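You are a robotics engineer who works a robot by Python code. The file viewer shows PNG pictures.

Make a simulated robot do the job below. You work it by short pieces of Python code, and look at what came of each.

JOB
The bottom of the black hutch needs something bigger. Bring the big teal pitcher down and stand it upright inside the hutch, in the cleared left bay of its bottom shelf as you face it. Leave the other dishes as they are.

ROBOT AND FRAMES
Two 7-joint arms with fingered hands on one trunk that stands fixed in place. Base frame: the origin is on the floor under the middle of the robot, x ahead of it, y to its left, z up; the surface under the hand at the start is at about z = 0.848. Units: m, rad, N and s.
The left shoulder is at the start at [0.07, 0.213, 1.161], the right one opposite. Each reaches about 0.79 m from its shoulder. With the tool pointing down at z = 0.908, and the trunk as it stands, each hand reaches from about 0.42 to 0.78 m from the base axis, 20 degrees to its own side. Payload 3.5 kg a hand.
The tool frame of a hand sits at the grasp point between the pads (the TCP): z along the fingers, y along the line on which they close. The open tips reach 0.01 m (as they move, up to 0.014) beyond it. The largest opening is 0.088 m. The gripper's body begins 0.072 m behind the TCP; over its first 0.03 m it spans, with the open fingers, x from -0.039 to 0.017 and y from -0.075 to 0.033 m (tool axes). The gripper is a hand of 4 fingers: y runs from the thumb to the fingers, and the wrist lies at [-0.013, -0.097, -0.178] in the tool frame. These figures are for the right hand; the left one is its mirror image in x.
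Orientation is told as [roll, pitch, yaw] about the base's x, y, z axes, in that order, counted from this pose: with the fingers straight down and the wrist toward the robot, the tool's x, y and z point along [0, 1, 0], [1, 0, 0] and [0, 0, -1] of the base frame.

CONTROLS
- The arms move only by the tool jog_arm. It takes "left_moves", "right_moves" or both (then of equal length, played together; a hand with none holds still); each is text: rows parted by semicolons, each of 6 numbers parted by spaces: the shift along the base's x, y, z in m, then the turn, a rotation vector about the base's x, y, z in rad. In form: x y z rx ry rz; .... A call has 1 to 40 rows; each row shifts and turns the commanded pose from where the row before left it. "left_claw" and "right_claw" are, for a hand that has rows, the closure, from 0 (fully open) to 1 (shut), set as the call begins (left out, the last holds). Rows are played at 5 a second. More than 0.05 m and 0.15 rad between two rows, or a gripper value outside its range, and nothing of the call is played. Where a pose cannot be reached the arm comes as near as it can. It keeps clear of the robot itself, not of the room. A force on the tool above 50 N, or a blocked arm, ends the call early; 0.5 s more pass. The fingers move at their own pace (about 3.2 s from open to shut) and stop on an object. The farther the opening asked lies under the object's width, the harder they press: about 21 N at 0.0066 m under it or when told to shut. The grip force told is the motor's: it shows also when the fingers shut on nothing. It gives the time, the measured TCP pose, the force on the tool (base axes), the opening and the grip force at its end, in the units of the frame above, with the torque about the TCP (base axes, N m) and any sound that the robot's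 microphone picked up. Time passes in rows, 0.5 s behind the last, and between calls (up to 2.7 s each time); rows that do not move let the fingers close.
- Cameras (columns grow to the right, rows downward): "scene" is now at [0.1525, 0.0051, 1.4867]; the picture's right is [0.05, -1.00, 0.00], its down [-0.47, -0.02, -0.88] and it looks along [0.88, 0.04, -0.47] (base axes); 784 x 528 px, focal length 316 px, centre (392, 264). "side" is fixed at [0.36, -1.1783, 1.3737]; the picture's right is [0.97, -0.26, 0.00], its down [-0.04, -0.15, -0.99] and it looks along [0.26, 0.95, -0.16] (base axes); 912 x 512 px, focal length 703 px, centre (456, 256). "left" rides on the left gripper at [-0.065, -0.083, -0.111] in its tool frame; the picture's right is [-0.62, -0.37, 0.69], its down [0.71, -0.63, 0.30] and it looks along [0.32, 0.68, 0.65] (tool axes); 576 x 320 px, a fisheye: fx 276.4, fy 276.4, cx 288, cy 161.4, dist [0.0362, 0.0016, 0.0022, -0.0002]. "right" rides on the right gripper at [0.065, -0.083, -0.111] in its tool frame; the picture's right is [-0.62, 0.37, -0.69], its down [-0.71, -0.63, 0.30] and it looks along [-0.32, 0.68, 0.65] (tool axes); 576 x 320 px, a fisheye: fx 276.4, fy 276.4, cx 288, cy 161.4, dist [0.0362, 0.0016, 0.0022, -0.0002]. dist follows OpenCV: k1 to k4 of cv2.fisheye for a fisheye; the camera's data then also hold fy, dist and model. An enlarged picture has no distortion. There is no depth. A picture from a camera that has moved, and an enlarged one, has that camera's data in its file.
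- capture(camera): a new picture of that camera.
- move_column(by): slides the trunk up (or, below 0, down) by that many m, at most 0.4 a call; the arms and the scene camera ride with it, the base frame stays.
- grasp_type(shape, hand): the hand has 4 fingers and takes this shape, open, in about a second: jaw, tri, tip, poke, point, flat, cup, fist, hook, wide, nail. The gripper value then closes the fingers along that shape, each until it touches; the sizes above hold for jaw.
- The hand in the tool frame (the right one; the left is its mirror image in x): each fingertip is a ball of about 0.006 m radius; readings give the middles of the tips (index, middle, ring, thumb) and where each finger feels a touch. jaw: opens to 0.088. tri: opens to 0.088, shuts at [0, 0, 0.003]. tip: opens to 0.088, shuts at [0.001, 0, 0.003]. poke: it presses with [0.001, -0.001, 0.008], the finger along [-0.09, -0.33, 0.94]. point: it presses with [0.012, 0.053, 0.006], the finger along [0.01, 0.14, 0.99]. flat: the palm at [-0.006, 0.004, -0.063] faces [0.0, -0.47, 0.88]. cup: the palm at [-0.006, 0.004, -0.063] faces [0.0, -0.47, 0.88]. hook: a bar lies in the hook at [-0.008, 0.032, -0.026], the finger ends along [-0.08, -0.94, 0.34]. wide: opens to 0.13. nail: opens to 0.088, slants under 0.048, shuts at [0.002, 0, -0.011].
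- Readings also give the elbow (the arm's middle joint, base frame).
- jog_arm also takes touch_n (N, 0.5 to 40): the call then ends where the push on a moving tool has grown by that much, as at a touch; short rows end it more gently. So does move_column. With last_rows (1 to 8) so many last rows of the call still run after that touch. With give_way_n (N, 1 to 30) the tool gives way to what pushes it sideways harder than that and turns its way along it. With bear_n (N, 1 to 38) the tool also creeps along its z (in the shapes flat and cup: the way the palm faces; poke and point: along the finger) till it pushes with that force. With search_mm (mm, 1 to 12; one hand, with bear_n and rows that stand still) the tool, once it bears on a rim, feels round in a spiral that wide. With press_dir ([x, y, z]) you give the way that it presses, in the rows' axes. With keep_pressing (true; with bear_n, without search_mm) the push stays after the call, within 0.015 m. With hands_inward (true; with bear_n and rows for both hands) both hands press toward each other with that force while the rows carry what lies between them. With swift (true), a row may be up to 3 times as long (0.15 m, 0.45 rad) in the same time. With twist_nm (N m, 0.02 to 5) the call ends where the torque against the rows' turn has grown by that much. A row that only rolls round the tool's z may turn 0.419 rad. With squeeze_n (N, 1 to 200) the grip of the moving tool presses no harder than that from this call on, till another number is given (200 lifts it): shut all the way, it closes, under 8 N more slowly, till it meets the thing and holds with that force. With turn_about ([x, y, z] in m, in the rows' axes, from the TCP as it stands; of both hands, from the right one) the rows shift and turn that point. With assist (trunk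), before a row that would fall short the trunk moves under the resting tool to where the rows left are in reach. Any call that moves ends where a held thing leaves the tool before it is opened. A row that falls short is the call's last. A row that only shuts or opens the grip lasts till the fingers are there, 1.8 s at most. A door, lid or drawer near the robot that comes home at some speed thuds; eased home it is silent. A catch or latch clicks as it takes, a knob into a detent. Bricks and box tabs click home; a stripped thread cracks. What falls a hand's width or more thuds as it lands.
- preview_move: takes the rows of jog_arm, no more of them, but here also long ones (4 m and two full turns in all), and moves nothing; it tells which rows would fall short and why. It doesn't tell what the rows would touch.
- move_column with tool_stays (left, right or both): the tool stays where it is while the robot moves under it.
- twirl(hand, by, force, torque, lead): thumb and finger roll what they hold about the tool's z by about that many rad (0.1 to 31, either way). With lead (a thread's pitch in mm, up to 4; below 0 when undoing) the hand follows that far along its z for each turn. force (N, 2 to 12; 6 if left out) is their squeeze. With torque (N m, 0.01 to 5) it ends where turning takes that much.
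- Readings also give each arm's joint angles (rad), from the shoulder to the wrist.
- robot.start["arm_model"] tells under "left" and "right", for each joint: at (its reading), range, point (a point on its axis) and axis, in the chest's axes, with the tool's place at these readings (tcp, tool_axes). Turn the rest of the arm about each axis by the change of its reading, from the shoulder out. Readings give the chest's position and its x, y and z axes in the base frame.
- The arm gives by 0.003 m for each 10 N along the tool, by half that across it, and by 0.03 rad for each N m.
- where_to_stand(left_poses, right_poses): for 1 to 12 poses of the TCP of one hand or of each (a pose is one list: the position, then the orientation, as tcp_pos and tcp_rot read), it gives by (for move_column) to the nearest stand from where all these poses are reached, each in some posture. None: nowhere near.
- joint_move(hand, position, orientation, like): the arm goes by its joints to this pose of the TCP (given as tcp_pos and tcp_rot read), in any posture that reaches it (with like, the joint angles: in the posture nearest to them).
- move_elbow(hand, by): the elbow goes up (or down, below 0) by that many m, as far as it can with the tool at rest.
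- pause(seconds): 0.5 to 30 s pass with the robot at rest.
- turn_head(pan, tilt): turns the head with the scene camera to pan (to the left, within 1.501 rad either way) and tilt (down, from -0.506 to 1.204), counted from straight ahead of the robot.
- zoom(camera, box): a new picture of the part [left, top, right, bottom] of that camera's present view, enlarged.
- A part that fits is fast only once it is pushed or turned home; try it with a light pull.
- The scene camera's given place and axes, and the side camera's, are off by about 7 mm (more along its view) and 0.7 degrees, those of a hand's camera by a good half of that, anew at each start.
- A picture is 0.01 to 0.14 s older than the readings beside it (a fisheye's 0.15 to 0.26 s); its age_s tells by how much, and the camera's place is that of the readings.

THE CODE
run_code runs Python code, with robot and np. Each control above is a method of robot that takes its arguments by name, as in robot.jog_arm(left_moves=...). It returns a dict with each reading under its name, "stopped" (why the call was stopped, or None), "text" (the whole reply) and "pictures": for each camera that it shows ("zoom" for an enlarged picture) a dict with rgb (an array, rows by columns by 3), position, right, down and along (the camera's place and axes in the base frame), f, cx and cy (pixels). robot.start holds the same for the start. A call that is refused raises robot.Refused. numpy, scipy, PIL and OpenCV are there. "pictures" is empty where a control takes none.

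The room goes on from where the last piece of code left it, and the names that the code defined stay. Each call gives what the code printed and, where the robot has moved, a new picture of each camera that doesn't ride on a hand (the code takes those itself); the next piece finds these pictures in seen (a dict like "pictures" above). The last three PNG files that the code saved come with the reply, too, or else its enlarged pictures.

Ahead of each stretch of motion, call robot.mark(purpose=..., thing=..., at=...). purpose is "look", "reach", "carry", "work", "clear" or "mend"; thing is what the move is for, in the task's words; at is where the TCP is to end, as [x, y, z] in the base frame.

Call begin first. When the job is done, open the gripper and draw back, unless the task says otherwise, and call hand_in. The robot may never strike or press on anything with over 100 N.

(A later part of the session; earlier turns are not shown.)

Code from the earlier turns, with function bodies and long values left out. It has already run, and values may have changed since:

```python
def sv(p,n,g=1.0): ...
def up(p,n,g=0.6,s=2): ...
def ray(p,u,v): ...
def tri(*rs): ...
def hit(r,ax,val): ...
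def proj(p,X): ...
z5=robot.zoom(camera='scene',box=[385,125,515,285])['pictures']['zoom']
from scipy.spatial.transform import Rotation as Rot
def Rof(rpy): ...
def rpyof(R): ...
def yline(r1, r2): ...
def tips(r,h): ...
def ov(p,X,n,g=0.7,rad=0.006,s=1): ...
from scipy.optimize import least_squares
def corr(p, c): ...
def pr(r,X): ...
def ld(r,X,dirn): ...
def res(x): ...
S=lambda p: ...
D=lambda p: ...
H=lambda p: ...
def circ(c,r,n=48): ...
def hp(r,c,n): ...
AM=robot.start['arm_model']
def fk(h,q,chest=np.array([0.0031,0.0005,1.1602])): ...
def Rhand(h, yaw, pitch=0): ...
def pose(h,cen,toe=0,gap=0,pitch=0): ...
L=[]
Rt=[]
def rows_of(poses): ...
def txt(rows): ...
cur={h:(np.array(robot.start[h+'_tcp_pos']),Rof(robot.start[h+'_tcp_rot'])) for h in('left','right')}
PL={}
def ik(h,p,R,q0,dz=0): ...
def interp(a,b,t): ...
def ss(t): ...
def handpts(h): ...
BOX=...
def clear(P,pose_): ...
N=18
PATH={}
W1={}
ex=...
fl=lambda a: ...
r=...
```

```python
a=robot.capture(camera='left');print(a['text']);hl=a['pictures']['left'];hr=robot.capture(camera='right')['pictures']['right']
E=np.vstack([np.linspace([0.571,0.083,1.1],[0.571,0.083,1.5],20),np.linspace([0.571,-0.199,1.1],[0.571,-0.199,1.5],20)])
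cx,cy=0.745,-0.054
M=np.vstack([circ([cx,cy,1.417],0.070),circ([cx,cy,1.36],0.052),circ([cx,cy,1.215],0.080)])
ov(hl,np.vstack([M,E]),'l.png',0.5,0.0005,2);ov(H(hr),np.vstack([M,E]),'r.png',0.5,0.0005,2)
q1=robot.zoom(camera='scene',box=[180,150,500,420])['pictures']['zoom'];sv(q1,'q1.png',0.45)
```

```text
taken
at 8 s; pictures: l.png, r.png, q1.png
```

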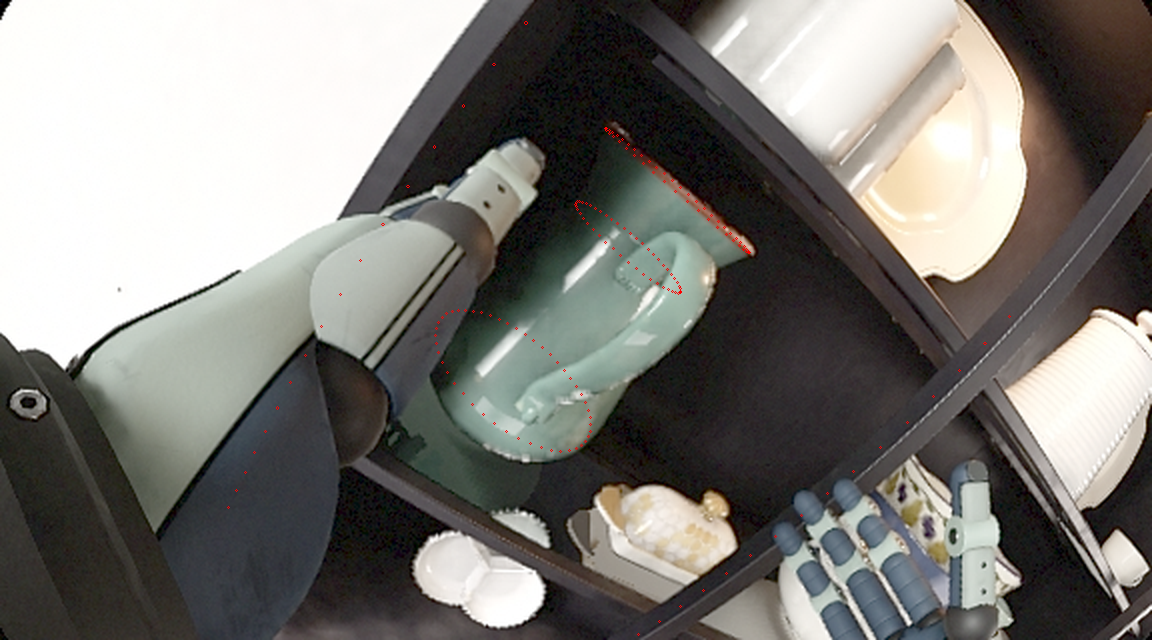

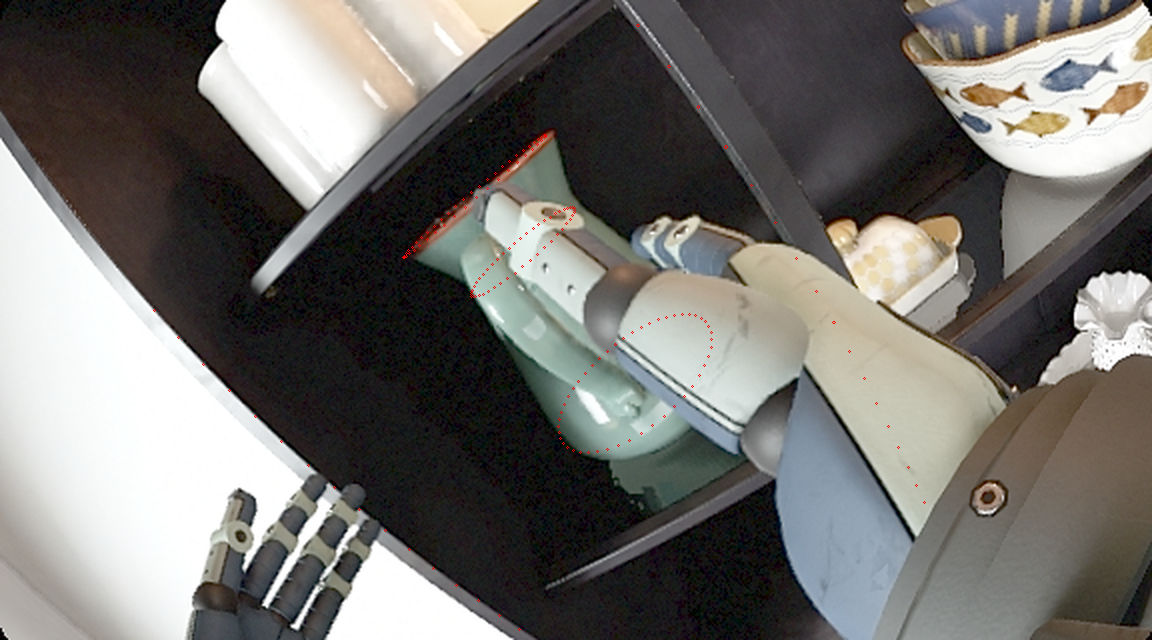

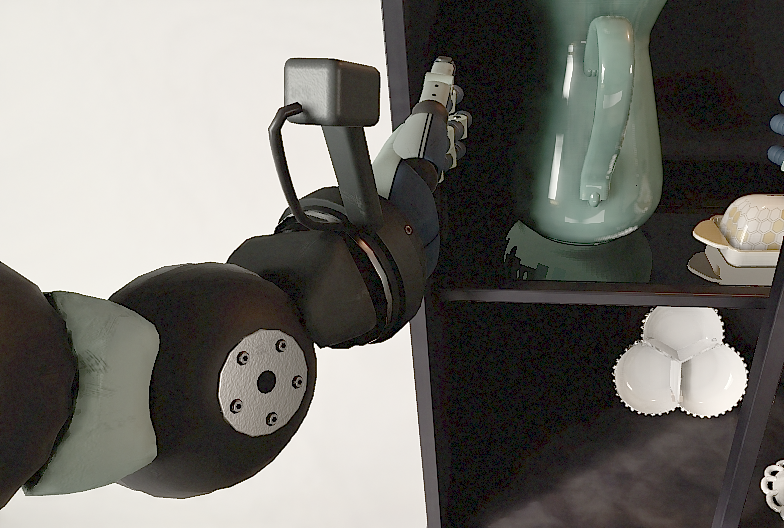

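```python
im=z5['rgb'].astype(float);g=im[...,1]
pf=[]
for v in range(62,470,8):
    row=g[v,430:530];u=430+np.where(row>45)[0].max()+0.5 if (row>45).any() else None
    if u is None: continue
    o,d=ray(S(z5),u,v);t=((np.array([cx,cy])-o[:2])@d[:2])/(d[:2]@d[:2]);X=o+t*d;pf.append((X[2],np.hypot(X[0]-cx,X[1]-cy)))
pf=np.array(pf)[::-1];print(pf.T)
PZ=np.r_[pf[:,0],1.414,1.42];PR=np.r_[pf[:,1],0.0705,0.0705]
zz=np.linspace(PZ[0],PZ[-1],300);rr=np.interp(zz,PZ,PR)
def pdist(X):
    X=np.atleast_2d(X);r_=np.hypot(X[:,0]-cx,X[:,1]-cy);d=np.hypot(r_[:,None]-rr,X[:,2:3]-zz).min(1)
    return d*np.where((r_<np.interp(X[:,2],zz,rr))&(X[:,2]<1.42),-1,1)
FT=np.array([[0.0104,0.0811,-0.0204],[-0.0094,0.0873,-0.0129],[-0.0274,0.0817,-0.0199],[0.0342,0.0473,-0.0387]])
FB=np.array([[0.009,0.026,-0.066],[-0.009,0.028,-0.066],[-0.027,0.0267,-0.0674],[0.018,0.002,-0.064]])
BODY=np.array([[-0.013,-0.05,-0.113,0.031],[-0.013,-0.064,-0.136,0.034],[-0.013,-0.097,-0.178,0.036],[0.075,-0.092,-0.120,0.023],[-0.012,-0.036,-0.095,0.021]])
def mir(h,P): P=P.copy();P[...,0]*=(1 if h=='right' else -1);return P
def gp(h,cen,half,toe,roll,pitch=0,dx=0):
    sg=1 if h=='left' else -1
    R=Rot.from_rotvec([-sg*roll,0,0]).as_matrix()@Rhand(h,-sg*(np.radians(62)+toe),pitch)
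    ref=mir(h,FB[1]+(FT[1]-FB[1])*0.70)
    return np.array(cen)+[dx,sg*half,0]-R@ref,R
def gaps(h,ps):
    o=[]
    for a,b in zip(mir(h,FB),mir(h,FT)):
        X=np.linspace(a,b,40)@ps[1].T+ps[0];d=pdist(X)-0.0068;i=d.argmin();o.append((round(d[i]*1000,1),round((39-i)/39*np.linalg.norm(b-a)*1000),round(X[i,2],3)))
    return o
for z_,roll in[(1.355,0),(1.36,3),(1.365,6),(1.37,9),(1.375,12),(1.38,15)]:
    for pit in(0,-8):
        ps=gp('right',[cx,cy,z_],0.062,np.radians(7),np.radians(roll),np.radians(pit),0.005)
        pl=gp('left',[cx,cy,z_],0.062,np.radians(7),np.radians(roll),np.radians(pit),0.005)
        print(z_,roll,pit,[tuple(map(float,x)) for x in gaps('right',ps)],clear(BODY,ps),clear(mir('left',BODY),pl))
```

```text
[[1.1745 1.1806 1.1869 1.1931 1.1994 1.2053 1.2107 1.2161 1.2214 1.2266
  1.2317 1.2367 1.2416 1.2466 1.2514 1.2563 1.2611 1.266  1.2705 1.2752
  1.28   1.2846 1.2893 1.2939 1.2984 1.303  1.3075 1.312  1.3164 1.3209
  1.3253 1.3297 1.334  1.3383 1.3426 1.3469 1.3511 1.3553 1.3596 1.3638
  1.368  1.372  1.3763 1.3805 1.3846 1.3888 1.3929 1.397  1.4011 1.4051
  1.409 ]
 [0.0614 0.0638 0.068  0.0715 0.0756 0.0785 0.0784 0.079  0.0795 0.0794
  0.0788 0.0782 0.0771 0.0765 0.0753 0.0742 0.0736 0.073  0.0708 0.0697
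  0.0691 0.068  0.0675 0.0664 0.0653 0.0642 0.0632 0.0626 0.061  0.0605
  0.0595 0.0585 0.0569 0.0564 0.0554 0.0544 0.0529 0.0519 0.0514 0.052
  0.051  0.049  0.0516 0.0532 0.0543 0.0569 0.0585 0.061  0.0631 0.0651
  0.0666]]
1.355 0 0 [(2.8, 0.0, 1.375), (0.8, 6.0, 1.355), (-2.2, 0.0, 1.337), (-2.9, 0.0, 1.398)] ('post', -0.0059) ('wall', -0.0112)
1.355 0 -8 [(1.4, 0.0, 1.376), (1.2, 8.0, 1.357), (-1.1, 2.0, 1.339), (0.5, 0.0, 1.395)] ('post', -0.0084) ('wall', -0.0112)
1.36 3 0 [(2.1, 0.0, 1.38), (1.4, 6.0, 1.36), (-2.1, 0.0, 1.342), (-3.1, 0.0, 1.403)] ('post', -0.0059) ('wall', -0.0109)
1.36 3 -8 [(0.9, 0.0, 1.382), (1.1, 6.0, 1.363), (-0.8, 4.0, 1.344), (0.1, 0.0, 1.4)] ('post', -0.0081) ('wall', -0.0098)
1.365 6 0 [(0.6, 0.0, 1.385), (1.2, 6.0, 1.366), (-1.7, 0.0, 1.347), (-3.1, 0.0, 1.408)] ('post', -0.0058) ('wall', -0.0105)
1.365 6 -8 [(-0.7, 0.0, 1.387), (1.8, 10.0, 1.367), (-0.4, 6.0, 1.349), (-0.1, 0.0, 1.404)] ('post', -0.0077) ('wall', -0.0086)
1.37 9 0 [(-0.4, 0.0, 1.39), (2.5, 8.0, 1.371), (-0.8, 0.0, 1.353), (-4.2, 0.0, 1.413)] ('post', -0.0057) ('wall', -0.01)
1.37 9 -8 [(-1.7, 0.0, 1.392), (2.1, 4.0, 1.374), (0.6, 6.0, 1.354), (-1.1, 0.0, 1.409)] ('post', -0.007) ('wall', -0.0086)
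1.375 12 0 [(-2.1, 0.0, 1.395), (0.9, 6.0, 1.376), (-0.6, 0.0, 1.358), (-2.5, 0.0, 1.417)] ('post', -0.0055) ('wall', -0.0093)
1.375 12 -8 [(-3.3, 0.0, 1.397), (0.5, 4.0, 1.379), (0.6, 2.0, 1.36), (-1.5, 0.0, 1.414)] ('post', -0.0061) ('wall', -0.0084)
1.38 15 0 [(-3.4, 0.0, 1.4), (-0.6, 6.0, 1.382), (-1.8, 2.0, 1.363), (-0.2, 0.0, 1.422)] ('post', -0.0053) ('wall', -0.0085)
1.38 15 -8 [(-4.5, 0.0, 1.402), (-1.4, 0.0, 1.385), (-0.5, 6.0, 1.364), (0.4, 0.0, 1.418)] ('post', -0.005) ('wall', -0.0079)
at 8 s; pictures: none, as the robot has not moved
```

```python
PR[(PZ>1.366)&(PZ<1.378)]=[0.0515,0.0518,0.0524];rr=np.interp(zz,PZ,PR)
for toe in(-6,-8):
  for z_,roll in[(1.355,0),(1.36,3),(1.365,6),(1.37,9)]:
    for pit in(0,-8):
        ps=gp('right',[cx,cy,z_],0.061,np.radians(toe),np.radians(roll),np.radians(pit),0.003)
        pl=gp('left',[cx,cy,z_],0.061,np.radians(toe),np.radians(roll),np.radians(pit),0.003)
        B=BODY[:,:3]@ps[1].T+ps[0]
        print(toe,z_,roll,pit,[tuple(map(float,x)) for x in gaps('right',ps)],clear(BODY,ps),clear(mir('left',BODY),pl),'mid',round((cy-B[:,1]-BODY[:,3]).min(),3))
```

```text
-6 1.355 0 0 [(2.9, 11.0, 1.374), (1.9, 18.0, 1.355), (-1.3, 11.0, 1.337), (-7.9, 0.0, 1.398)] ('post', 0.0335) ('wall', 0.0276) mid 0.023
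-6 1.355 0 -8 [(2.5, 7.0, 1.375), (2.0, 20.0, 1.355), (-0.9, 15.0, 1.337), (-4.1, 0.0, 1.395)] ('post', 0.0318) ('wall', 0.0257) mid 0.023
-6 1.36 3 0 [(2.9, 11.0, 1.379), (2.5, 18.0, 1.36), (-1.3, 11.0, 1.342), (-8.3, 0.0, 1.404)] ('post', 0.0337) ('wall', 0.0277) mid 0.028
-6 1.36 3 -8 [(2.4, 6.0, 1.381), (2.4, 18.0, 1.361), (-0.9, 17.0, 1.342), (-4.8, 0.0, 1.4)] ('post', 0.0333) ('wall', 0.0271) mid 0.026
-6 1.365 6 0 [(1.5, 9.0, 1.384), (2.1, 18.0, 1.365), (-1.1, 11.0, 1.347), (-8.4, 0.0, 1.409)] ('post', 0.0339) ('wall', 0.028) mid 0.032
-6 1.365 6 -8 [(0.9, 4.0, 1.386), (2.3, 20.0, 1.366), (-0.7, 17.0, 1.347), (-5.3, 0.0, 1.405)] ('post', 0.0349) ('wall', 0.0286) mid 0.029
-6 1.37 9 0 [(0.6, 11.0, 1.389), (2.4, 18.0, 1.37), (-0.4, 11.0, 1.352), (-9.3, 0.0, 1.414)] ('post', 0.0343) ('wall', 0.0283) mid 0.032
-6 1.37 9 -8 [(-0.0, 2.0, 1.391), (2.4, 18.0, 1.371), (-0.1, 19.0, 1.352), (-5.7, 0.0, 1.41)] ('post', 0.0365) ('wall', 0.0301) mid 0.029
-8 1.355 0 0 [(2.9, 13.0, 1.374), (2.0, 20.0, 1.355), (-1.2, 13.0, 1.337), (-8.7, 0.0, 1.398)] ('upper', 0.038) ('wall', 0.0338) mid 0.017
-8 1.355 0 -8 [(2.7, 9.0, 1.375), (2.1, 22.0, 1.355), (-0.9, 17.0, 1.337), (-4.8, 0.0, 1.395)] ('post', 0.0386) ('wall', 0.0322) mid 0.017
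-8 1.36 3 0 [(2.9, 13.0, 1.379), (2.7, 20.0, 1.36), (-1.2, 13.0, 1.342), (-9.1, 0.0, 1.404)] ('upper', 0.036) ('wall', 0.034) mid 0.021
-8 1.36 3 -8 [(2.6, 9.0, 1.38), (2.6, 20.0, 1.36), (-1.0, 19.0, 1.342), (-5.6, 0.0, 1.4)] ('post', 0.0401) ('wall', 0.0337) mid 0.02
-8 1.365 6 0 [(1.6, 13.0, 1.384), (2.3, 20.0, 1.365), (-1.0, 13.0, 1.347), (-9.1, 0.0, 1.409)] ('upper', 0.0345) ('wall', 0.0342) mid 0.026
-8 1.365 6 -8 [(1.2, 6.0, 1.385), (2.4, 22.0, 1.365), (-0.8, 19.0, 1.347), (-6.2, 0.0, 1.405)] ('post', 0.0417) ('wall', 0.0352) mid 0.023
-8 1.37 9 0 [(0.7, 13.0, 1.389), (2.5, 20.0, 1.37), (-0.3, 13.0, 1.352), (-10.1, 0.0, 1.414)] ('upper', 0.0336) ('upper', 0.0336) mid 0.027
-8 1.37 9 -8 [(0.3, 6.0, 1.39), (2.6, 20.0, 1.371), (-0.2, 20.0, 1.351), (-6.6, 0.0, 1.41)] ('post', 0.0434) ('wall', 0.0367) mid 0.024
at 8 s; pictures: none, as the robot has not moved
```

```python
for toe in(-6,):
  for z_,roll,half in[(1.378,15,.062),(1.38,17,.0625),(1.382,19,.063),(1.384,20,.0635),(1.386,21,.0645)]:
    for pit in(0,-5,-8):
        ps=gp('right',[cx,cy,z_],half,np.radians(toe),np.radians(roll),np.radians(pit),0.004)
        pl=gp('left',[cx,cy,z_],half,np.radians(toe),np.radians(roll),np.radians(pit),0.004)
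        B=BODY[:,:3]@ps[1].T+ps[0]
        print(toe,z_,roll,pit,[tuple(map(float,x)) for x in gaps('right',ps)],clear(BODY,ps),clear(mir('left',BODY[:3]),pl),'mid',round((cy-B[:,1]-BODY[:,3]).min(),3))
```

```text
-6 1.378 15 0 [(-0.4, 11.0, 1.397), (2.2, 18.0, 1.378), (0.2, 13.0, 1.36), (-5.0, 1.0, 1.421)] ('upper', 0.0329) ('wall', 0.0276) mid 0.033
-6 1.378 15 -5 [(-0.7, 7.0, 1.397), (2.3, 18.0, 1.379), (0.4, 15.0, 1.36), (-4.7, 0.0, 1.419)] ('post', 0.0369) ('wall', 0.0306) mid 0.03
-6 1.378 15 -8 [(-0.9, 6.0, 1.398), (2.3, 18.0, 1.379), (0.5, 15.0, 1.36), (-4.4, 0.0, 1.417)] ('post', 0.0386) ('wall', 0.032) mid 0.028
-6 1.38 17 0 [(-0.2, 11.0, 1.398), (2.2, 18.0, 1.38), (-0.2, 13.0, 1.362), (-2.5, 3.0, 1.422)] ('upper', 0.0329) ('wall', 0.0275) mid 0.033
-6 1.38 17 -5 [(-0.4, 7.0, 1.399), (2.3, 18.0, 1.381), (0.0, 15.0, 1.362), (-2.9, 0.0, 1.421)] ('post', 0.0374) ('wall', 0.031) mid 0.03
-6 1.38 17 -8 [(-0.6, 6.0, 1.4), (2.2, 14.0, 1.382), (0.1, 17.0, 1.362), (-2.7, 0.0, 1.419)] ('post', 0.0394) ('wall', 0.0328) mid 0.027
-6 1.382 19 0 [(0.0, 11.0, 1.4), (1.9, 18.0, 1.382), (-0.4, 13.0, 1.365), (-0.1, 4.0, 1.423)] ('upper', 0.0329) ('wall', 0.0275) mid 0.034
-6 1.382 19 -5 [(-0.2, 7.0, 1.401), (1.7, 16.0, 1.383), (-0.2, 17.0, 1.364), (-0.7, 1.0, 1.422)] ('post', 0.0379) ('wall', 0.0315) mid 0.029
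-6 1.382 19 -8 [(-0.4, 6.0, 1.401), (1.6, 14.0, 1.384), (-0.1, 19.0, 1.364), (-0.8, 0.0, 1.421)] ('post', 0.0402) ('wall', 0.0336) mid 0.027
-6 1.384 20 0 [(-0.1, 11.0, 1.402), (1.2, 18.0, 1.384), (0.1, 13.0, 1.367), (1.8, 7.0, 1.425)] ('upper', 0.0329) ('wall', 0.0273) mid 0.034
-6 1.384 20 -5 [(-0.3, 9.0, 1.403), (1.1, 16.0, 1.385), (0.3, 17.0, 1.367), (1.0, 4.0, 1.423)] ('post', 0.0379) ('wall', 0.0315) mid 0.03
-6 1.384 20 -8 [(-0.4, 7.0, 1.403), (1.0, 16.0, 1.385), (0.3, 19.0, 1.366), (0.7, 1.0, 1.422)] ('post', 0.0404) ('wall', 0.0338) mid 0.027
-6 1.386 21 0 [(0.4, 11.0, 1.404), (1.2, 18.0, 1.386), (0.9, 13.0, 1.369), (4.2, 8.0, 1.426)] ('post', 0.0328) ('wall', 0.0266) mid 0.035
-6 1.386 21 -5 [(0.3, 9.0, 1.404), (1.2, 18.0, 1.387), (1.1, 15.0, 1.369), (3.2, 6.0, 1.424)] ('post', 0.0376) ('wall', 0.0312) mid 0.03
-6 1.386 21 -8 [(0.2, 7.0, 1.405), (1.2, 18.0, 1.387), (1.2, 17.0, 1.369), (2.7, 4.0, 1.423)] ('post', 0.0402) ('wall', 0.0336) mid 0.028
at 8 s; pictures: none, as the robot has not moved
```

```python
HS=('left','right')
def G(h,gap=0,d=(0,0,0)): return gp(h,np.array([cx,cy,1.385])+d,0.0638+gap,np.radians(-6),np.radians(22),np.radians(-6),0.007)
def allpts(h):
    F=np.vstack([np.linspace(a,b,8) for a,b in zip(FB,FT)]);F=np.c_[F,np.full(len(F),0.009)]
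    return mir(h,np.vstack([F,BODY]))
print(gaps('right',G('right')),gaps('left',G('left')))
N=14;PATH={}
for h in HS:
    a,b=W1[h],G(h,0.011);ps=[]
    for t in np.linspace(0,1,N+1):
        p,R=interp(a,b,ss(t/0.65));p[0]=a[0][0]+(b[0][0]-a[0][0])*ss(t);ps.append((p,R))
    PATH[h]=ps;print(h,[clear(allpts(h),p) for p in ps]);print([float(min(g[0] for g in gaps(h,p))) for p in ps])
ex={h:PATH[h]+[G(h,-0.009),G(h,-0.009,(0,0,.018)),G(h,-0.009,(-.12,0,.018)),G(h,-0.009,(-.235,0,.018)),G(h,-0.009,(-.02,0.01,.018)),G(h,0.01,(-.02,0.01,0)),G(h,0.02,(-.24,0.01,0))] for h in HS}
print(robot.preview_move(left_moves=txt(rows_of(ex['left'])),right_moves=txt(rows_of(ex['right'])))['text'])
```

```text
[(np.float64(0.6), 13, np.float64(1.403)), (np.float64(1.3), 20, np.float64(1.385)), (np.float64(0.3), 20, np.float64(1.367)), (np.float64(1.6), 6, np.float64(1.422))] [(np.float64(0.6), 13, np.float64(1.403)), (np.float64(1.3), 20, np.float64(1.385)), (np.float64(0.3), 20, np.float64(1.367)), (np.float64(1.6), 6, np.float64(1.422))]
left [('wall', 0.0416), ('wall', 0.0401), ('wall', 0.0369), ('wall', 0.0329), ('wall', 0.0321), ('wall', 0.033), ('wall', 0.0349), ('upper', 0.036), ('upper', 0.0306), ('upper', 0.0296), ('upper', 0.0296), ('wall', 0.0256), ('wall', 0.0231), ('wall', 0.0231), ('wall', 0.0226)]
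[162.9, 159.4, 149.5, 134.5, 115.6, 94.1, 71.5, 49.8, 31.0, 16.8, 9.4, 7.7, 8.3, 9.3, 9.8]
right [('post', 0.0479), ('post', 0.0467), ('post', 0.0442), ('post', 0.0404), ('post', 0.04), ('post', 0.0409), ('post', 0.0429), ('upper', 0.036), ('upper', 0.0306), ('upper', 0.0296), ('upper', 0.0296), ('upper', 0.0296), ('upper', 0.0296), ('upper', 0.0296), ('post', 0.0289)]
[162.9, 159.4, 149.5, 134.5, 115.6, 94.1, 71.5, 49.8, 31.0, 16.8, 9.4, 7.7, 8.3, 9.3, 9.8]
every row is in reach
left fingertips at the last pose, as now bent (base frame): [[0.522, 0.049, 1.404], [0.534, 0.039, 1.388], [0.527, 0.034, 1.37], [0.482, 0.052, 1.424]]
right fingertips at the last pose, as now bent (base frame): [[0.521, -0.133, 1.405], [0.532, -0.128, 1.387], [0.527, -0.12, 1.371], [0.478, -0.139, 1.431]]
at 8 s; pictures: scene, side
```

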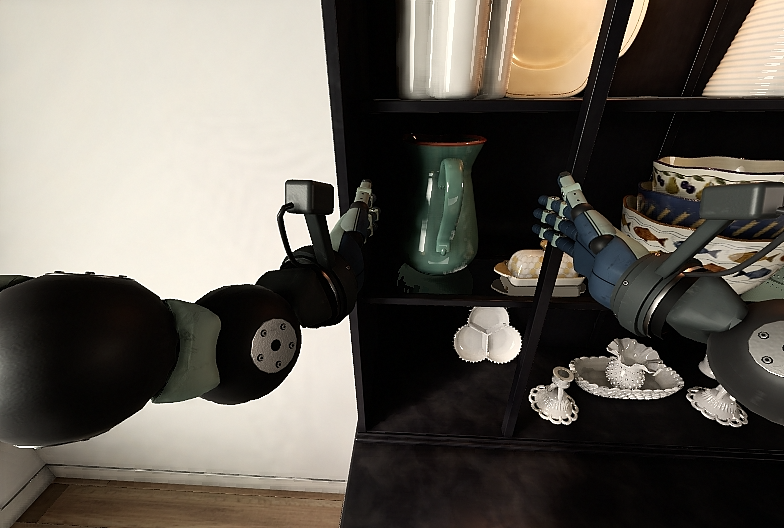

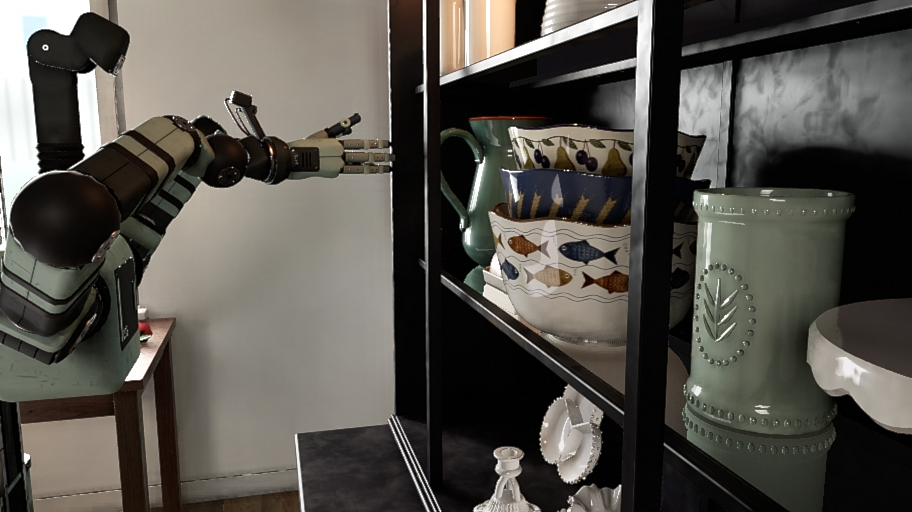

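```python
def show(r):
    print('t',r['t'],'stopped',r['stopped'])
    for h in HS:
        print(h,r[h+'_tcp_pos'],r[h+'_tcp_rot'],'F',r[h+'_force'],'T',r[h+'_ft_torque'],'elbow',r[h+'_elbow'],'q',r[h+'_joint angles']);print('  tips',r[h+'_fingertips'])
    for k,v in r.items():
        if k not in('t','stopped','text','pictures') and not any(k.endswith(s) for s in('_tcp_pos','_tcp_rot','t_force','_ft_torque','_elbow','_joint angles','_fingertips','_shape','finger_gap',"z of")): print(k,v)
robot.mark(purpose='reach',thing='big teal pitcher',at=fl(G('right')[0]))
r=robot.jog_arm(left_moves=txt(rows_of(PATH['left'])),right_moves=txt(rows_of(PATH['right'])));show(r)
for h in HS: print(h,'cmd',PATH[h][-1][0],rpyof(PATH[h][-1][1]));print(tips(r,h))
q1=robot.zoom(camera='scene',box=[360,110,560,250])['pictures']['zoom'];sv(q1,'q1.png',0.45)
hl=robot.capture(camera='left')['pictures']['left'];hr=robot.capture(camera='right')['pictures']['right']
up(dict(rgb=np.vstack([hl['rgb'],hr['rgb']])),'h.png',0.55)
q2=robot.zoom(camera='side',box=[340,60,600,230])['pictures']['zoom'];sv(q2,'q2.png',0.55)
```

```text
t 11.6 stopped None
left [0.7081, -0.0362, 1.4117] [-1.944, 0.131, 0.588] F [-0.6, -0.3, -0.7] T [0.03, 0.02, 0.01] elbow [0.3164, 0.2454, 1.3187] q [2.18, 0.197, 1.262, 1.155, 0.255, 0.572, 0.92]
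  tips [[-0.0104, 0.0811, -0.0204], [0.0095, 0.0873, -0.0136], [0.0274, 0.0817, -0.0199], [-0.0342, 0.0473, -0.0387]]
right [0.7085, -0.0722, 1.4132] [1.949, 0.131, -0.593] F [0.1, 0.3, 0.4] T [-0.02, 0.0, -0.02] elbow [0.3018, -0.3332, 1.3016] q [2.155, 0.503, 1.304, 1.33, 0.171, 0.494, 0.766]
  tips [[0.0096, 0.0811, -0.0216], [-0.0094, 0.0888, -0.0166], [-0.0269, 0.0819, -0.0199], [0.0346, 0.0482, -0.04]]
left_grasp_force 0.0
right_grasp_force 0.1
trunk travel left (down, up) [-0.724, 0.116]
chest position [0.0047, -0.0017, 1.1598]
chest axes [[1.0, 0.0, -0.0039], [0.0, 1.0, 0.0005], [0.0039, -0.0005, 1.0]]
head pan, tilt [0.049, 0.485]
left cmd [ 0.7098 -0.0356  1.413 ] [-1.9475  0.1295  0.5891]
[[0.7626 0.0275 1.4033]
 [0.7735 0.0185 1.3866]
 [0.7672 0.0135 1.3685]
 [0.7221 0.0315 1.4231]]
right cmd [ 0.7098 -0.0724  1.413 ] [ 1.9475  0.1295 -0.5891]
[[ 0.7621 -0.1368  1.4035]
 [ 0.7732 -0.1302  1.3869]
 [ 0.7675 -0.1223  1.3704]
 [ 0.7221 -0.1416  1.4241]]
at 12 s; pictures: scene, side, q1.png, h.png, q2.png
```

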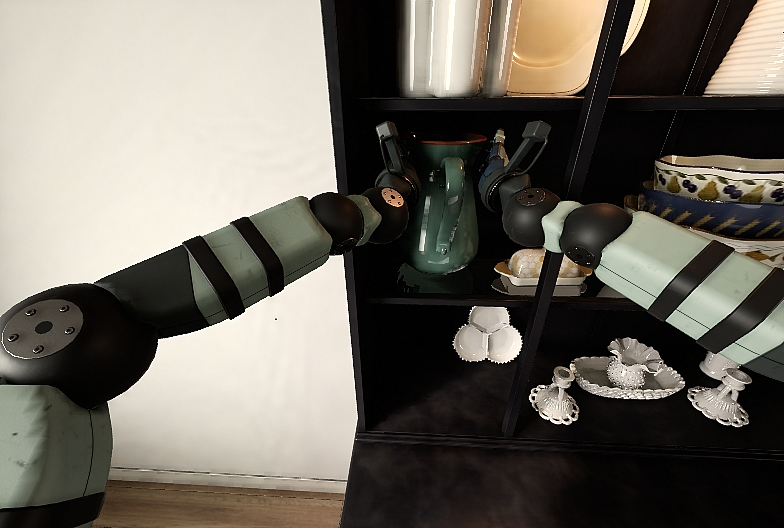

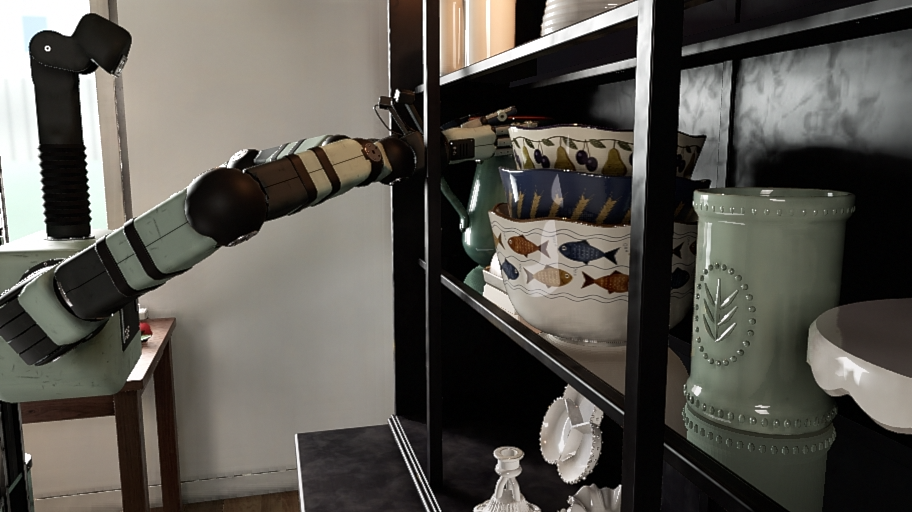

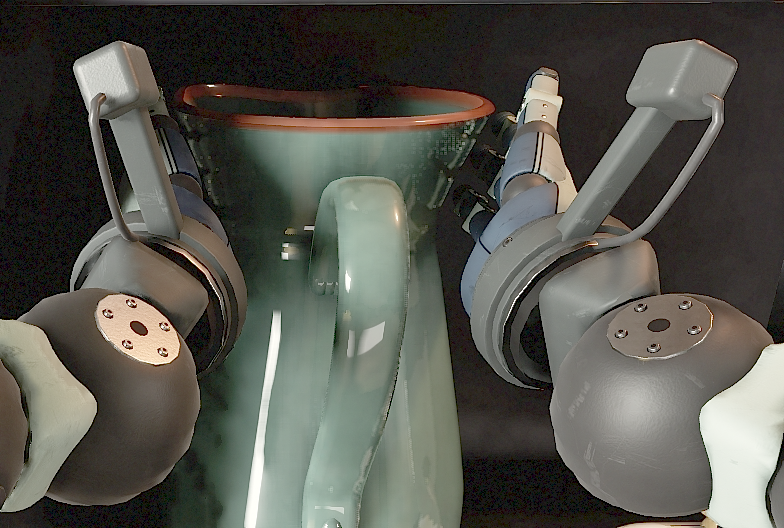

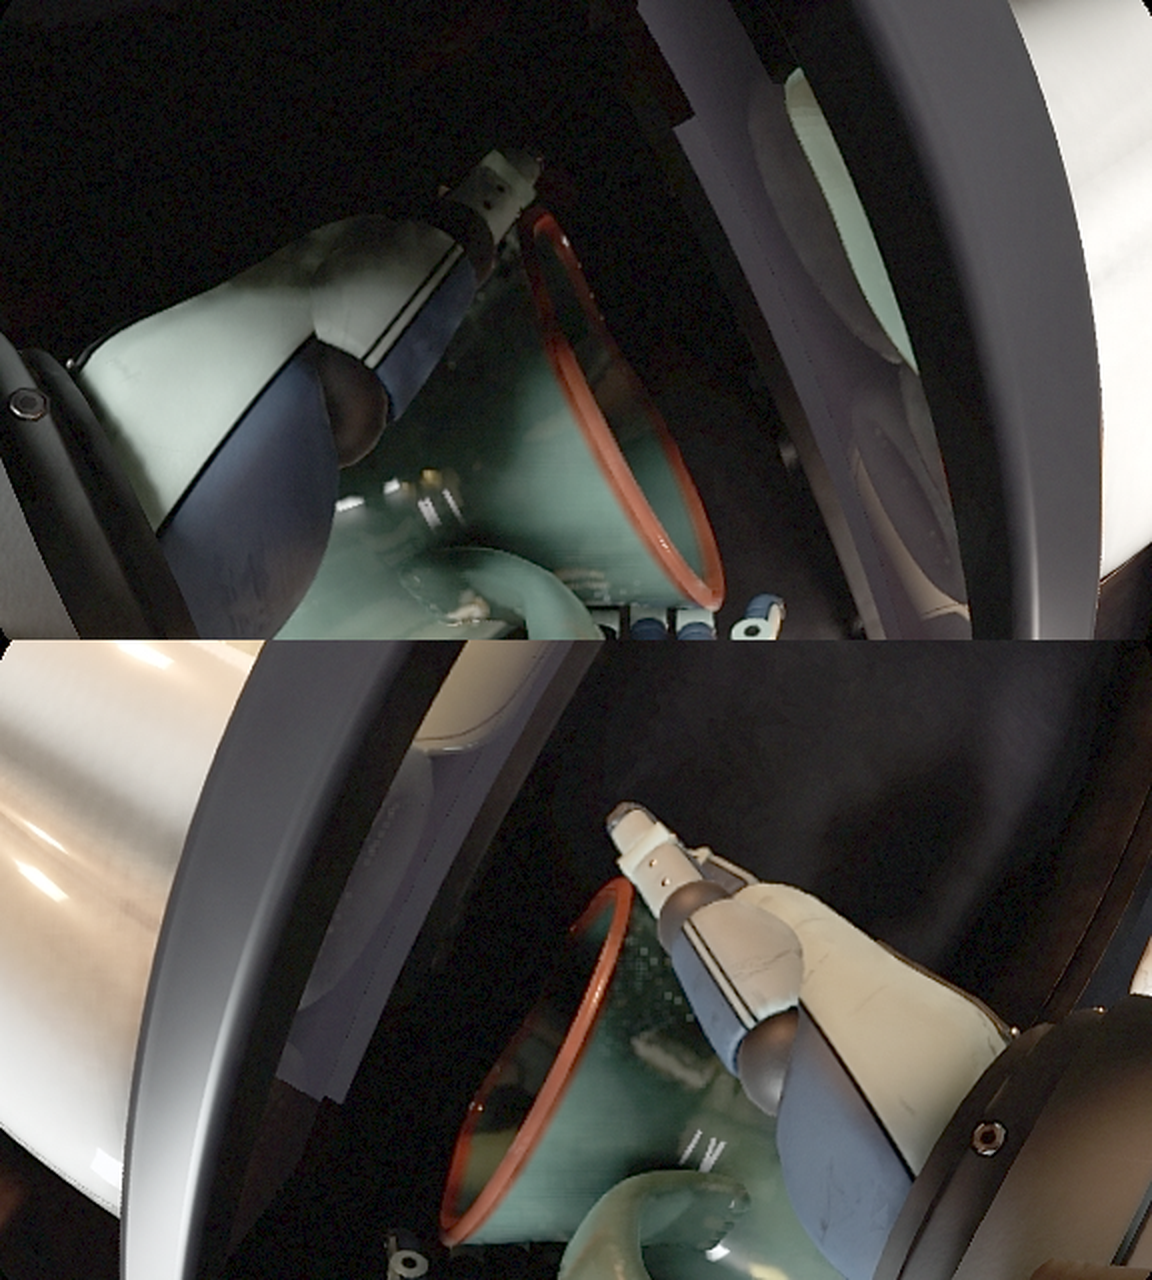

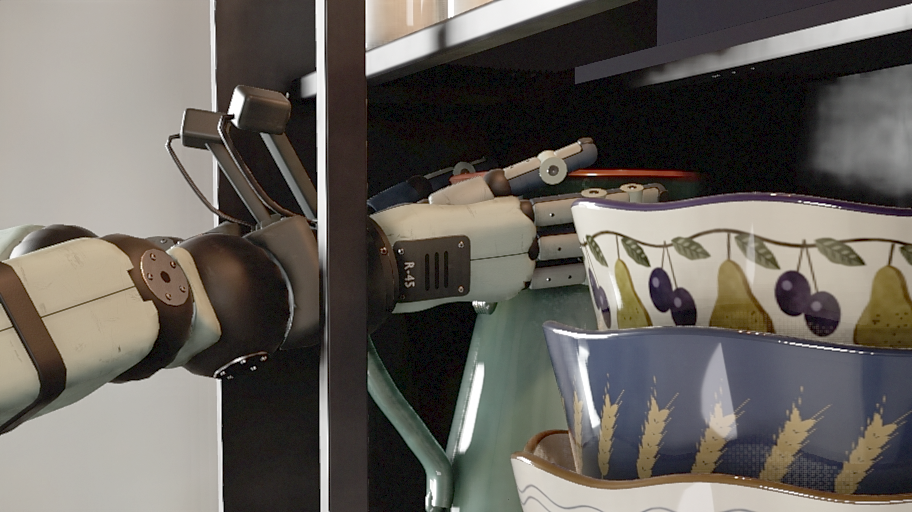

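```python
T=np.vstack([tips(r,'left'),tips(r,'right')])
ov(S(q1),T,'o1.png',0.45);ov(D(q2),T,'o2.png',0.5)
rimL=[(537,208),(524,240),(538,320),(575,415),(620,500),(680,585),(712,610),(724,580)]
rimR=[(622,877-640),(633,910-640),(615,990-640),(580,1065-640),(530,1150-640),(480,1220-640),(450,1244-640),(441,1215-640)]
for nm,p,pts in(('L',hl,rimL),('R',H(hr),rimR),('R0',hr,rimR)):
    def f(x):
        c=proj(p,circ([x[0],x[1],x[2]],0.0705,1500))*2
        return [np.linalg.norm(c-np.array(q),axis=1).min() for q in pts]
    s=least_squares(f,[cx,cy,1.415],diff_step=1e-4);print(nm,s.x,np.round(s.fun,1))
print(proj(hl,T)*2,proj(H(hr),T)*2+[0,640],proj(hr,T)*2+[0,640])
```

```text
L [ 0.7312 -0.0445  1.421 ] [ 6.5 10.6  1.3  6.   5.9  2.   4.   0.3]
R [ 0.7426 -0.06    1.4157] [1.6 2.5 4.7 2.7 1.4 2.7 0.8 4. ]
R0 [ 0.7465 -0.0574  1.4143] [0.7 2.2 4.8 2.7 1.4 2.7 0.4 4.1]
[[480.0123 219.866 ]
 [460.3696 260.4283]
 [423.9517 298.8165]
 [506.5748 185.122 ]
 [684.7167 556.2723]
 [642.0399 545.9658]
 [602.291  556.2411]
 [753.8121 607.4695]] [[ 469.4057 1197.4095]
 [ 513.4814 1183.9771]
 [ 552.8119 1200.2165]
 [ 404.7434 1247.6901]
 [ 666.4771  868.6139]
 [ 689.3623  902.0741]
 [ 717.3699  943.4768]
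 [ 637.9493  832.3563]] [[ 467.3383 1197.6135]
 [ 512.1146 1184.0076]
 [ 552.0196 1200.5241]
 [ 401.3245 1248.7449]
 [ 667.8533  862.8542]
 [ 691.0006  897.2604]
 [ 719.4867  939.3624]
 [ 639.1522  824.2404]]
at 12 s; pictures: o1.png, o2.png
```

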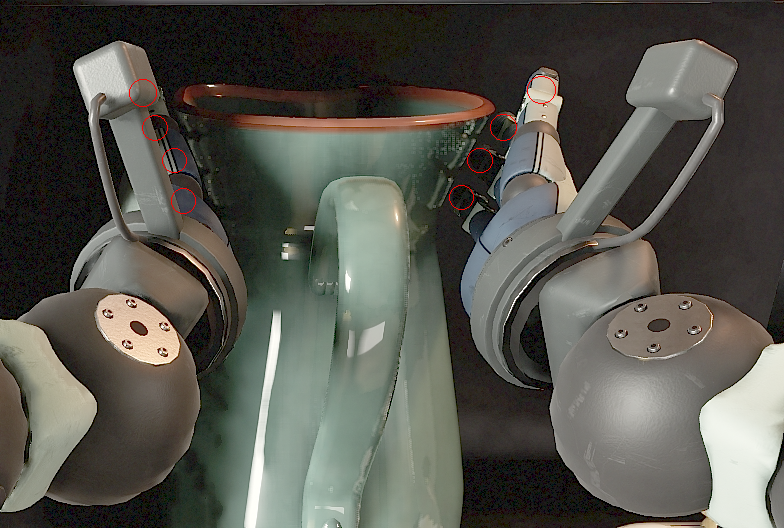

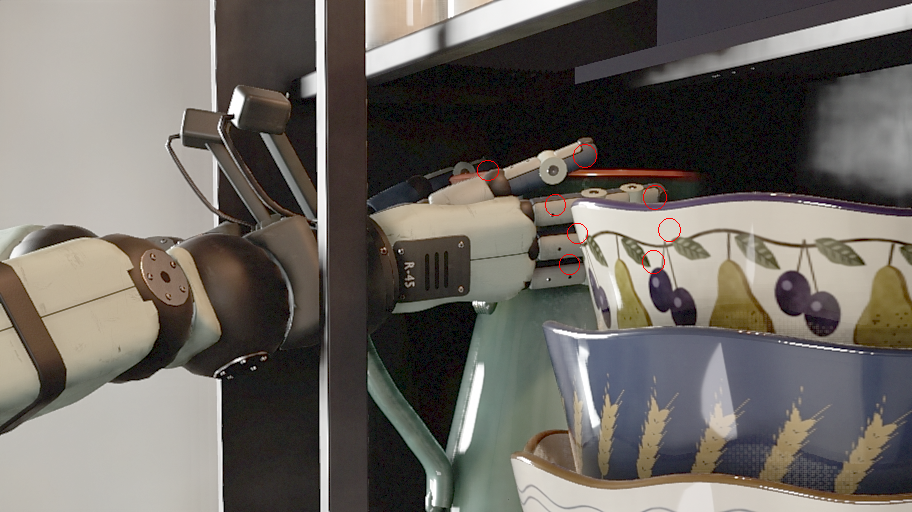

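```python
def both(rows,inw=None,**kw):
    rows=np.array(rows,float)
    if rows.shape[1]==3: rows=np.c_[rows,np.zeros((len(rows),3))]
    Lr=rows.copy();Rr_=rows.copy()
    if inw is not None: Lr[:,1]-=inw;Rr_[:,1]+=inw
    return robot.jog_arm(left_moves=txt(Lr),right_moves=txt(Rr_),**kw)
inw=np.array([.003,.004,.003,.002,.002,.001,.001,0,0,0])
rows=np.zeros((10,3));rows[:2]=[0.001,-0.0002,0]
r=both(rows,inw);show(r)
q1=robot.zoom(camera='scene',box=[360,110,560,290])['pictures']['zoom'];sv(q1,'q1.png',0.45)
```

```text
t 14.1 stopped None
left [0.7123, -0.0481, 1.4116] [-1.942, 0.131, 0.603] F [-0.2, 5.9, 0.0] T [0.04, 0.09, 0.3] elbow [0.3158, 0.2279, 1.3182] q [2.171, 0.148, 1.271, 1.101, 0.274, 0.576, 0.925]
  tips [[-0.0101, 0.0822, -0.0216], [0.008, 0.0889, -0.0162], [0.0272, 0.0841, -0.0223], [-0.0342, 0.0473, -0.0387]]
right [0.71, -0.059, 1.4119] [1.949, 0.132, -0.602] F [-0.6, -4.2, -0.2] T [-0.04, -0.01, -0.25] elbow [0.3074, -0.3187, 1.3035] q [2.152, 0.464, 1.309, 1.309, 0.187, 0.518, 0.777]
  tips [[0.0106, 0.0819, -0.022], [-0.0093, 0.0885, -0.0167], [-0.0279, 0.081, -0.0207], [0.034, 0.0473, -0.0397]]
left_mean force [-0.07, 4.04, -0.47]
left_grasp_force 0.0
left_touch [[-0.0105, 0.0802, -0.019], None, [0.0289, 0.0632, -0.0314], None]
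right_mean force [0.47, -3.32, -0.04]
right_grasp_force 0.2
right_touch [[0.0098, 0.0727, -0.0248], None, [-0.0286, 0.078, -0.018], None]
trunk travel left (down, up) [-0.724, 0.116]
chest position [0.0048, -0.0016, 1.1598]
chest axes [[1.0, 0.0, -0.004], [0.0, 1.0, 0.0003], [0.004, -0.0003, 1.0]]
head pan, tilt [0.049, 0.485]
at 14 s; pictures: scene, side, q1.png
```

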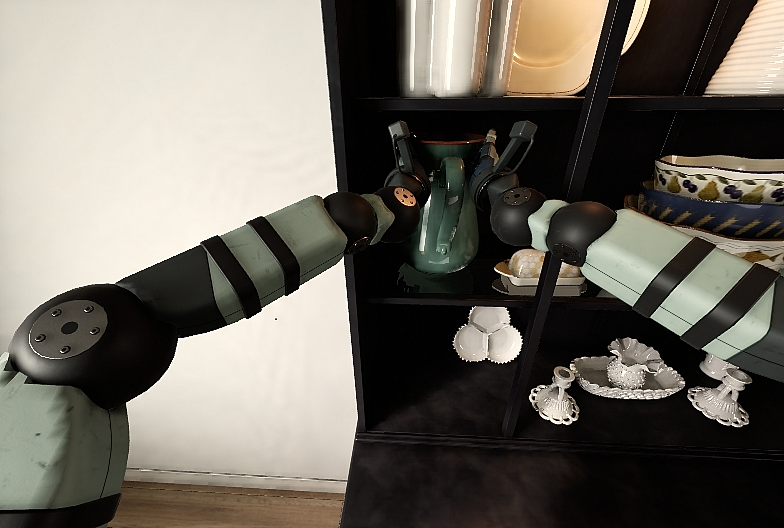

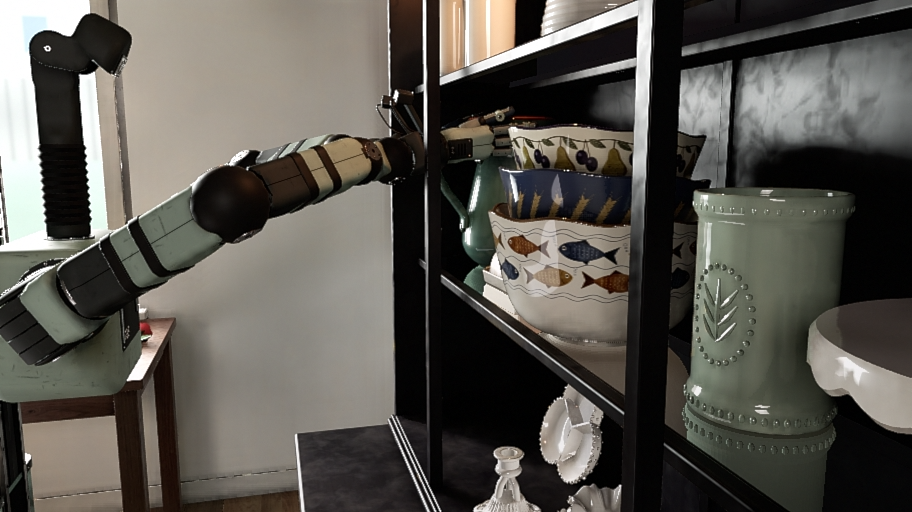

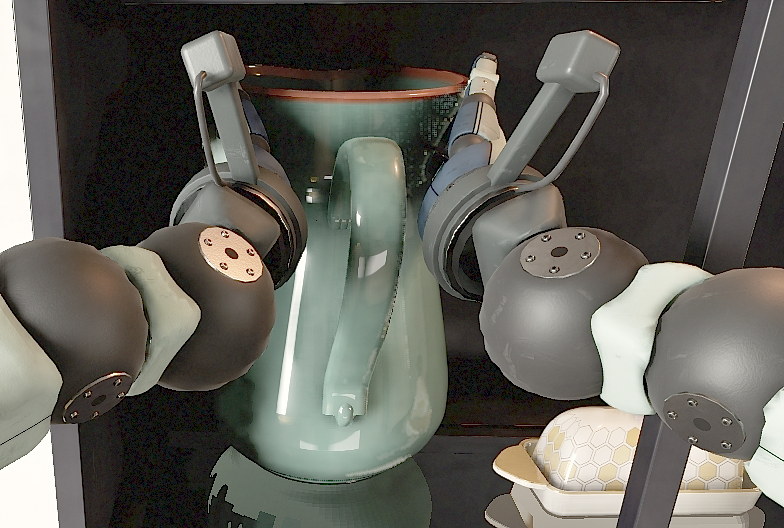

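```python
def both(rows,inw=None,toe=None,**kw):
    rows=np.array(rows,float)
    if rows.shape[1]==3: rows=np.c_[rows,np.zeros((len(rows),3))]
    Lr=rows.copy();Rr_=rows.copy()
    if inw is not None: Lr[:,1]-=inw;Rr_[:,1]+=inw
    if toe is not None: Lr[:,5]-=toe;Rr_[:,5]+=toe
    if kw.pop('preview',False): return robot.preview_move(left_moves=txt(Lr),right_moves=txt(Rr_))
    return robot.jog_arm(left_moves=txt(Lr),right_moves=txt(Rr_),**kw)
w=np.array([.25,.25,.25,.25,0,0,0])
r=both(np.zeros((7,3)),0.0065*w,0.032*w);show(r)
for h in HS: print(tips(r,h))
q1=robot.zoom(camera='scene',box=[360,110,560,290])['pictures']['zoom'];sv(q1,'q1.png',0.45)
q2=robot.zoom(camera='side',box=[380,80,600,290])['pictures']['zoom'];sv(q2,'q2.png',0.55)
```

```text
t 16.0 stopped None
left [0.7131, -0.0484, 1.4115] [-1.939, 0.132, 0.593] F [-0.5, 12.0, -0.4] T [0.15, 0.09, 0.66] elbow [0.3193, 0.2268, 1.3193] q [2.168, 0.145, 1.269, 1.089, 0.267, 0.559, 0.922]
  tips [[-0.0105, 0.0827, -0.0227], [0.0094, 0.0894, -0.0172], [0.0271, 0.0818, -0.0199], [-0.0342, 0.0473, -0.0387]]
right [0.7115, -0.0583, 1.4109] [1.941, 0.134, -0.592] F [-2.1, -12.8, -1.0] T [-0.22, 0.11, -0.63] elbow [0.3074, -0.3187, 1.3035] q [2.154, 0.464, 1.309, 1.302, 0.192, 0.497, 0.778]
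  tips [[0.0106, 0.0819, -0.022], [-0.0087, 0.0887, -0.0157], [-0.0275, 0.0833, -0.0212], [0.034, 0.0473, -0.0397]]
left_mean force [-0.46, 11.2, -1.38]
left_grasp_force 0.1
left_touch [[-0.0097, 0.0805, -0.0196], [0.008, 0.0851, -0.0129], [0.0281, 0.0649, -0.0308], None]
right_mean force [-1.85, -10.14, -1.26]
right_grasp_force 0.1
right_touch [[0.0104, 0.0747, -0.0226], None, [-0.0281, 0.0688, -0.0292], None]
trunk travel left (down, up) [-0.724, 0.116]
chest position [0.0046, -0.0016, 1.1598]
chest axes [[1.0, 0.0, -0.0038], [0.0, 1.0, 0.0004], [0.0038, -0.0004, 1.0]]
head pan, tilt [0.049, 0.485]
[[0.7673 0.0182 1.4022]
 [0.7779 0.0105 1.3849]
 [0.7719 0.0018 1.3686]
 [0.7269 0.0193 1.4231]]
[[ 0.7655 -0.1239  1.4019]
 [ 0.7765 -0.1159  1.3854]
 [ 0.7708 -0.11    1.3668]
 [ 0.7248 -0.1267  1.4218]]
at 16 s; pictures: scene, side, q1.png, q2.png
```

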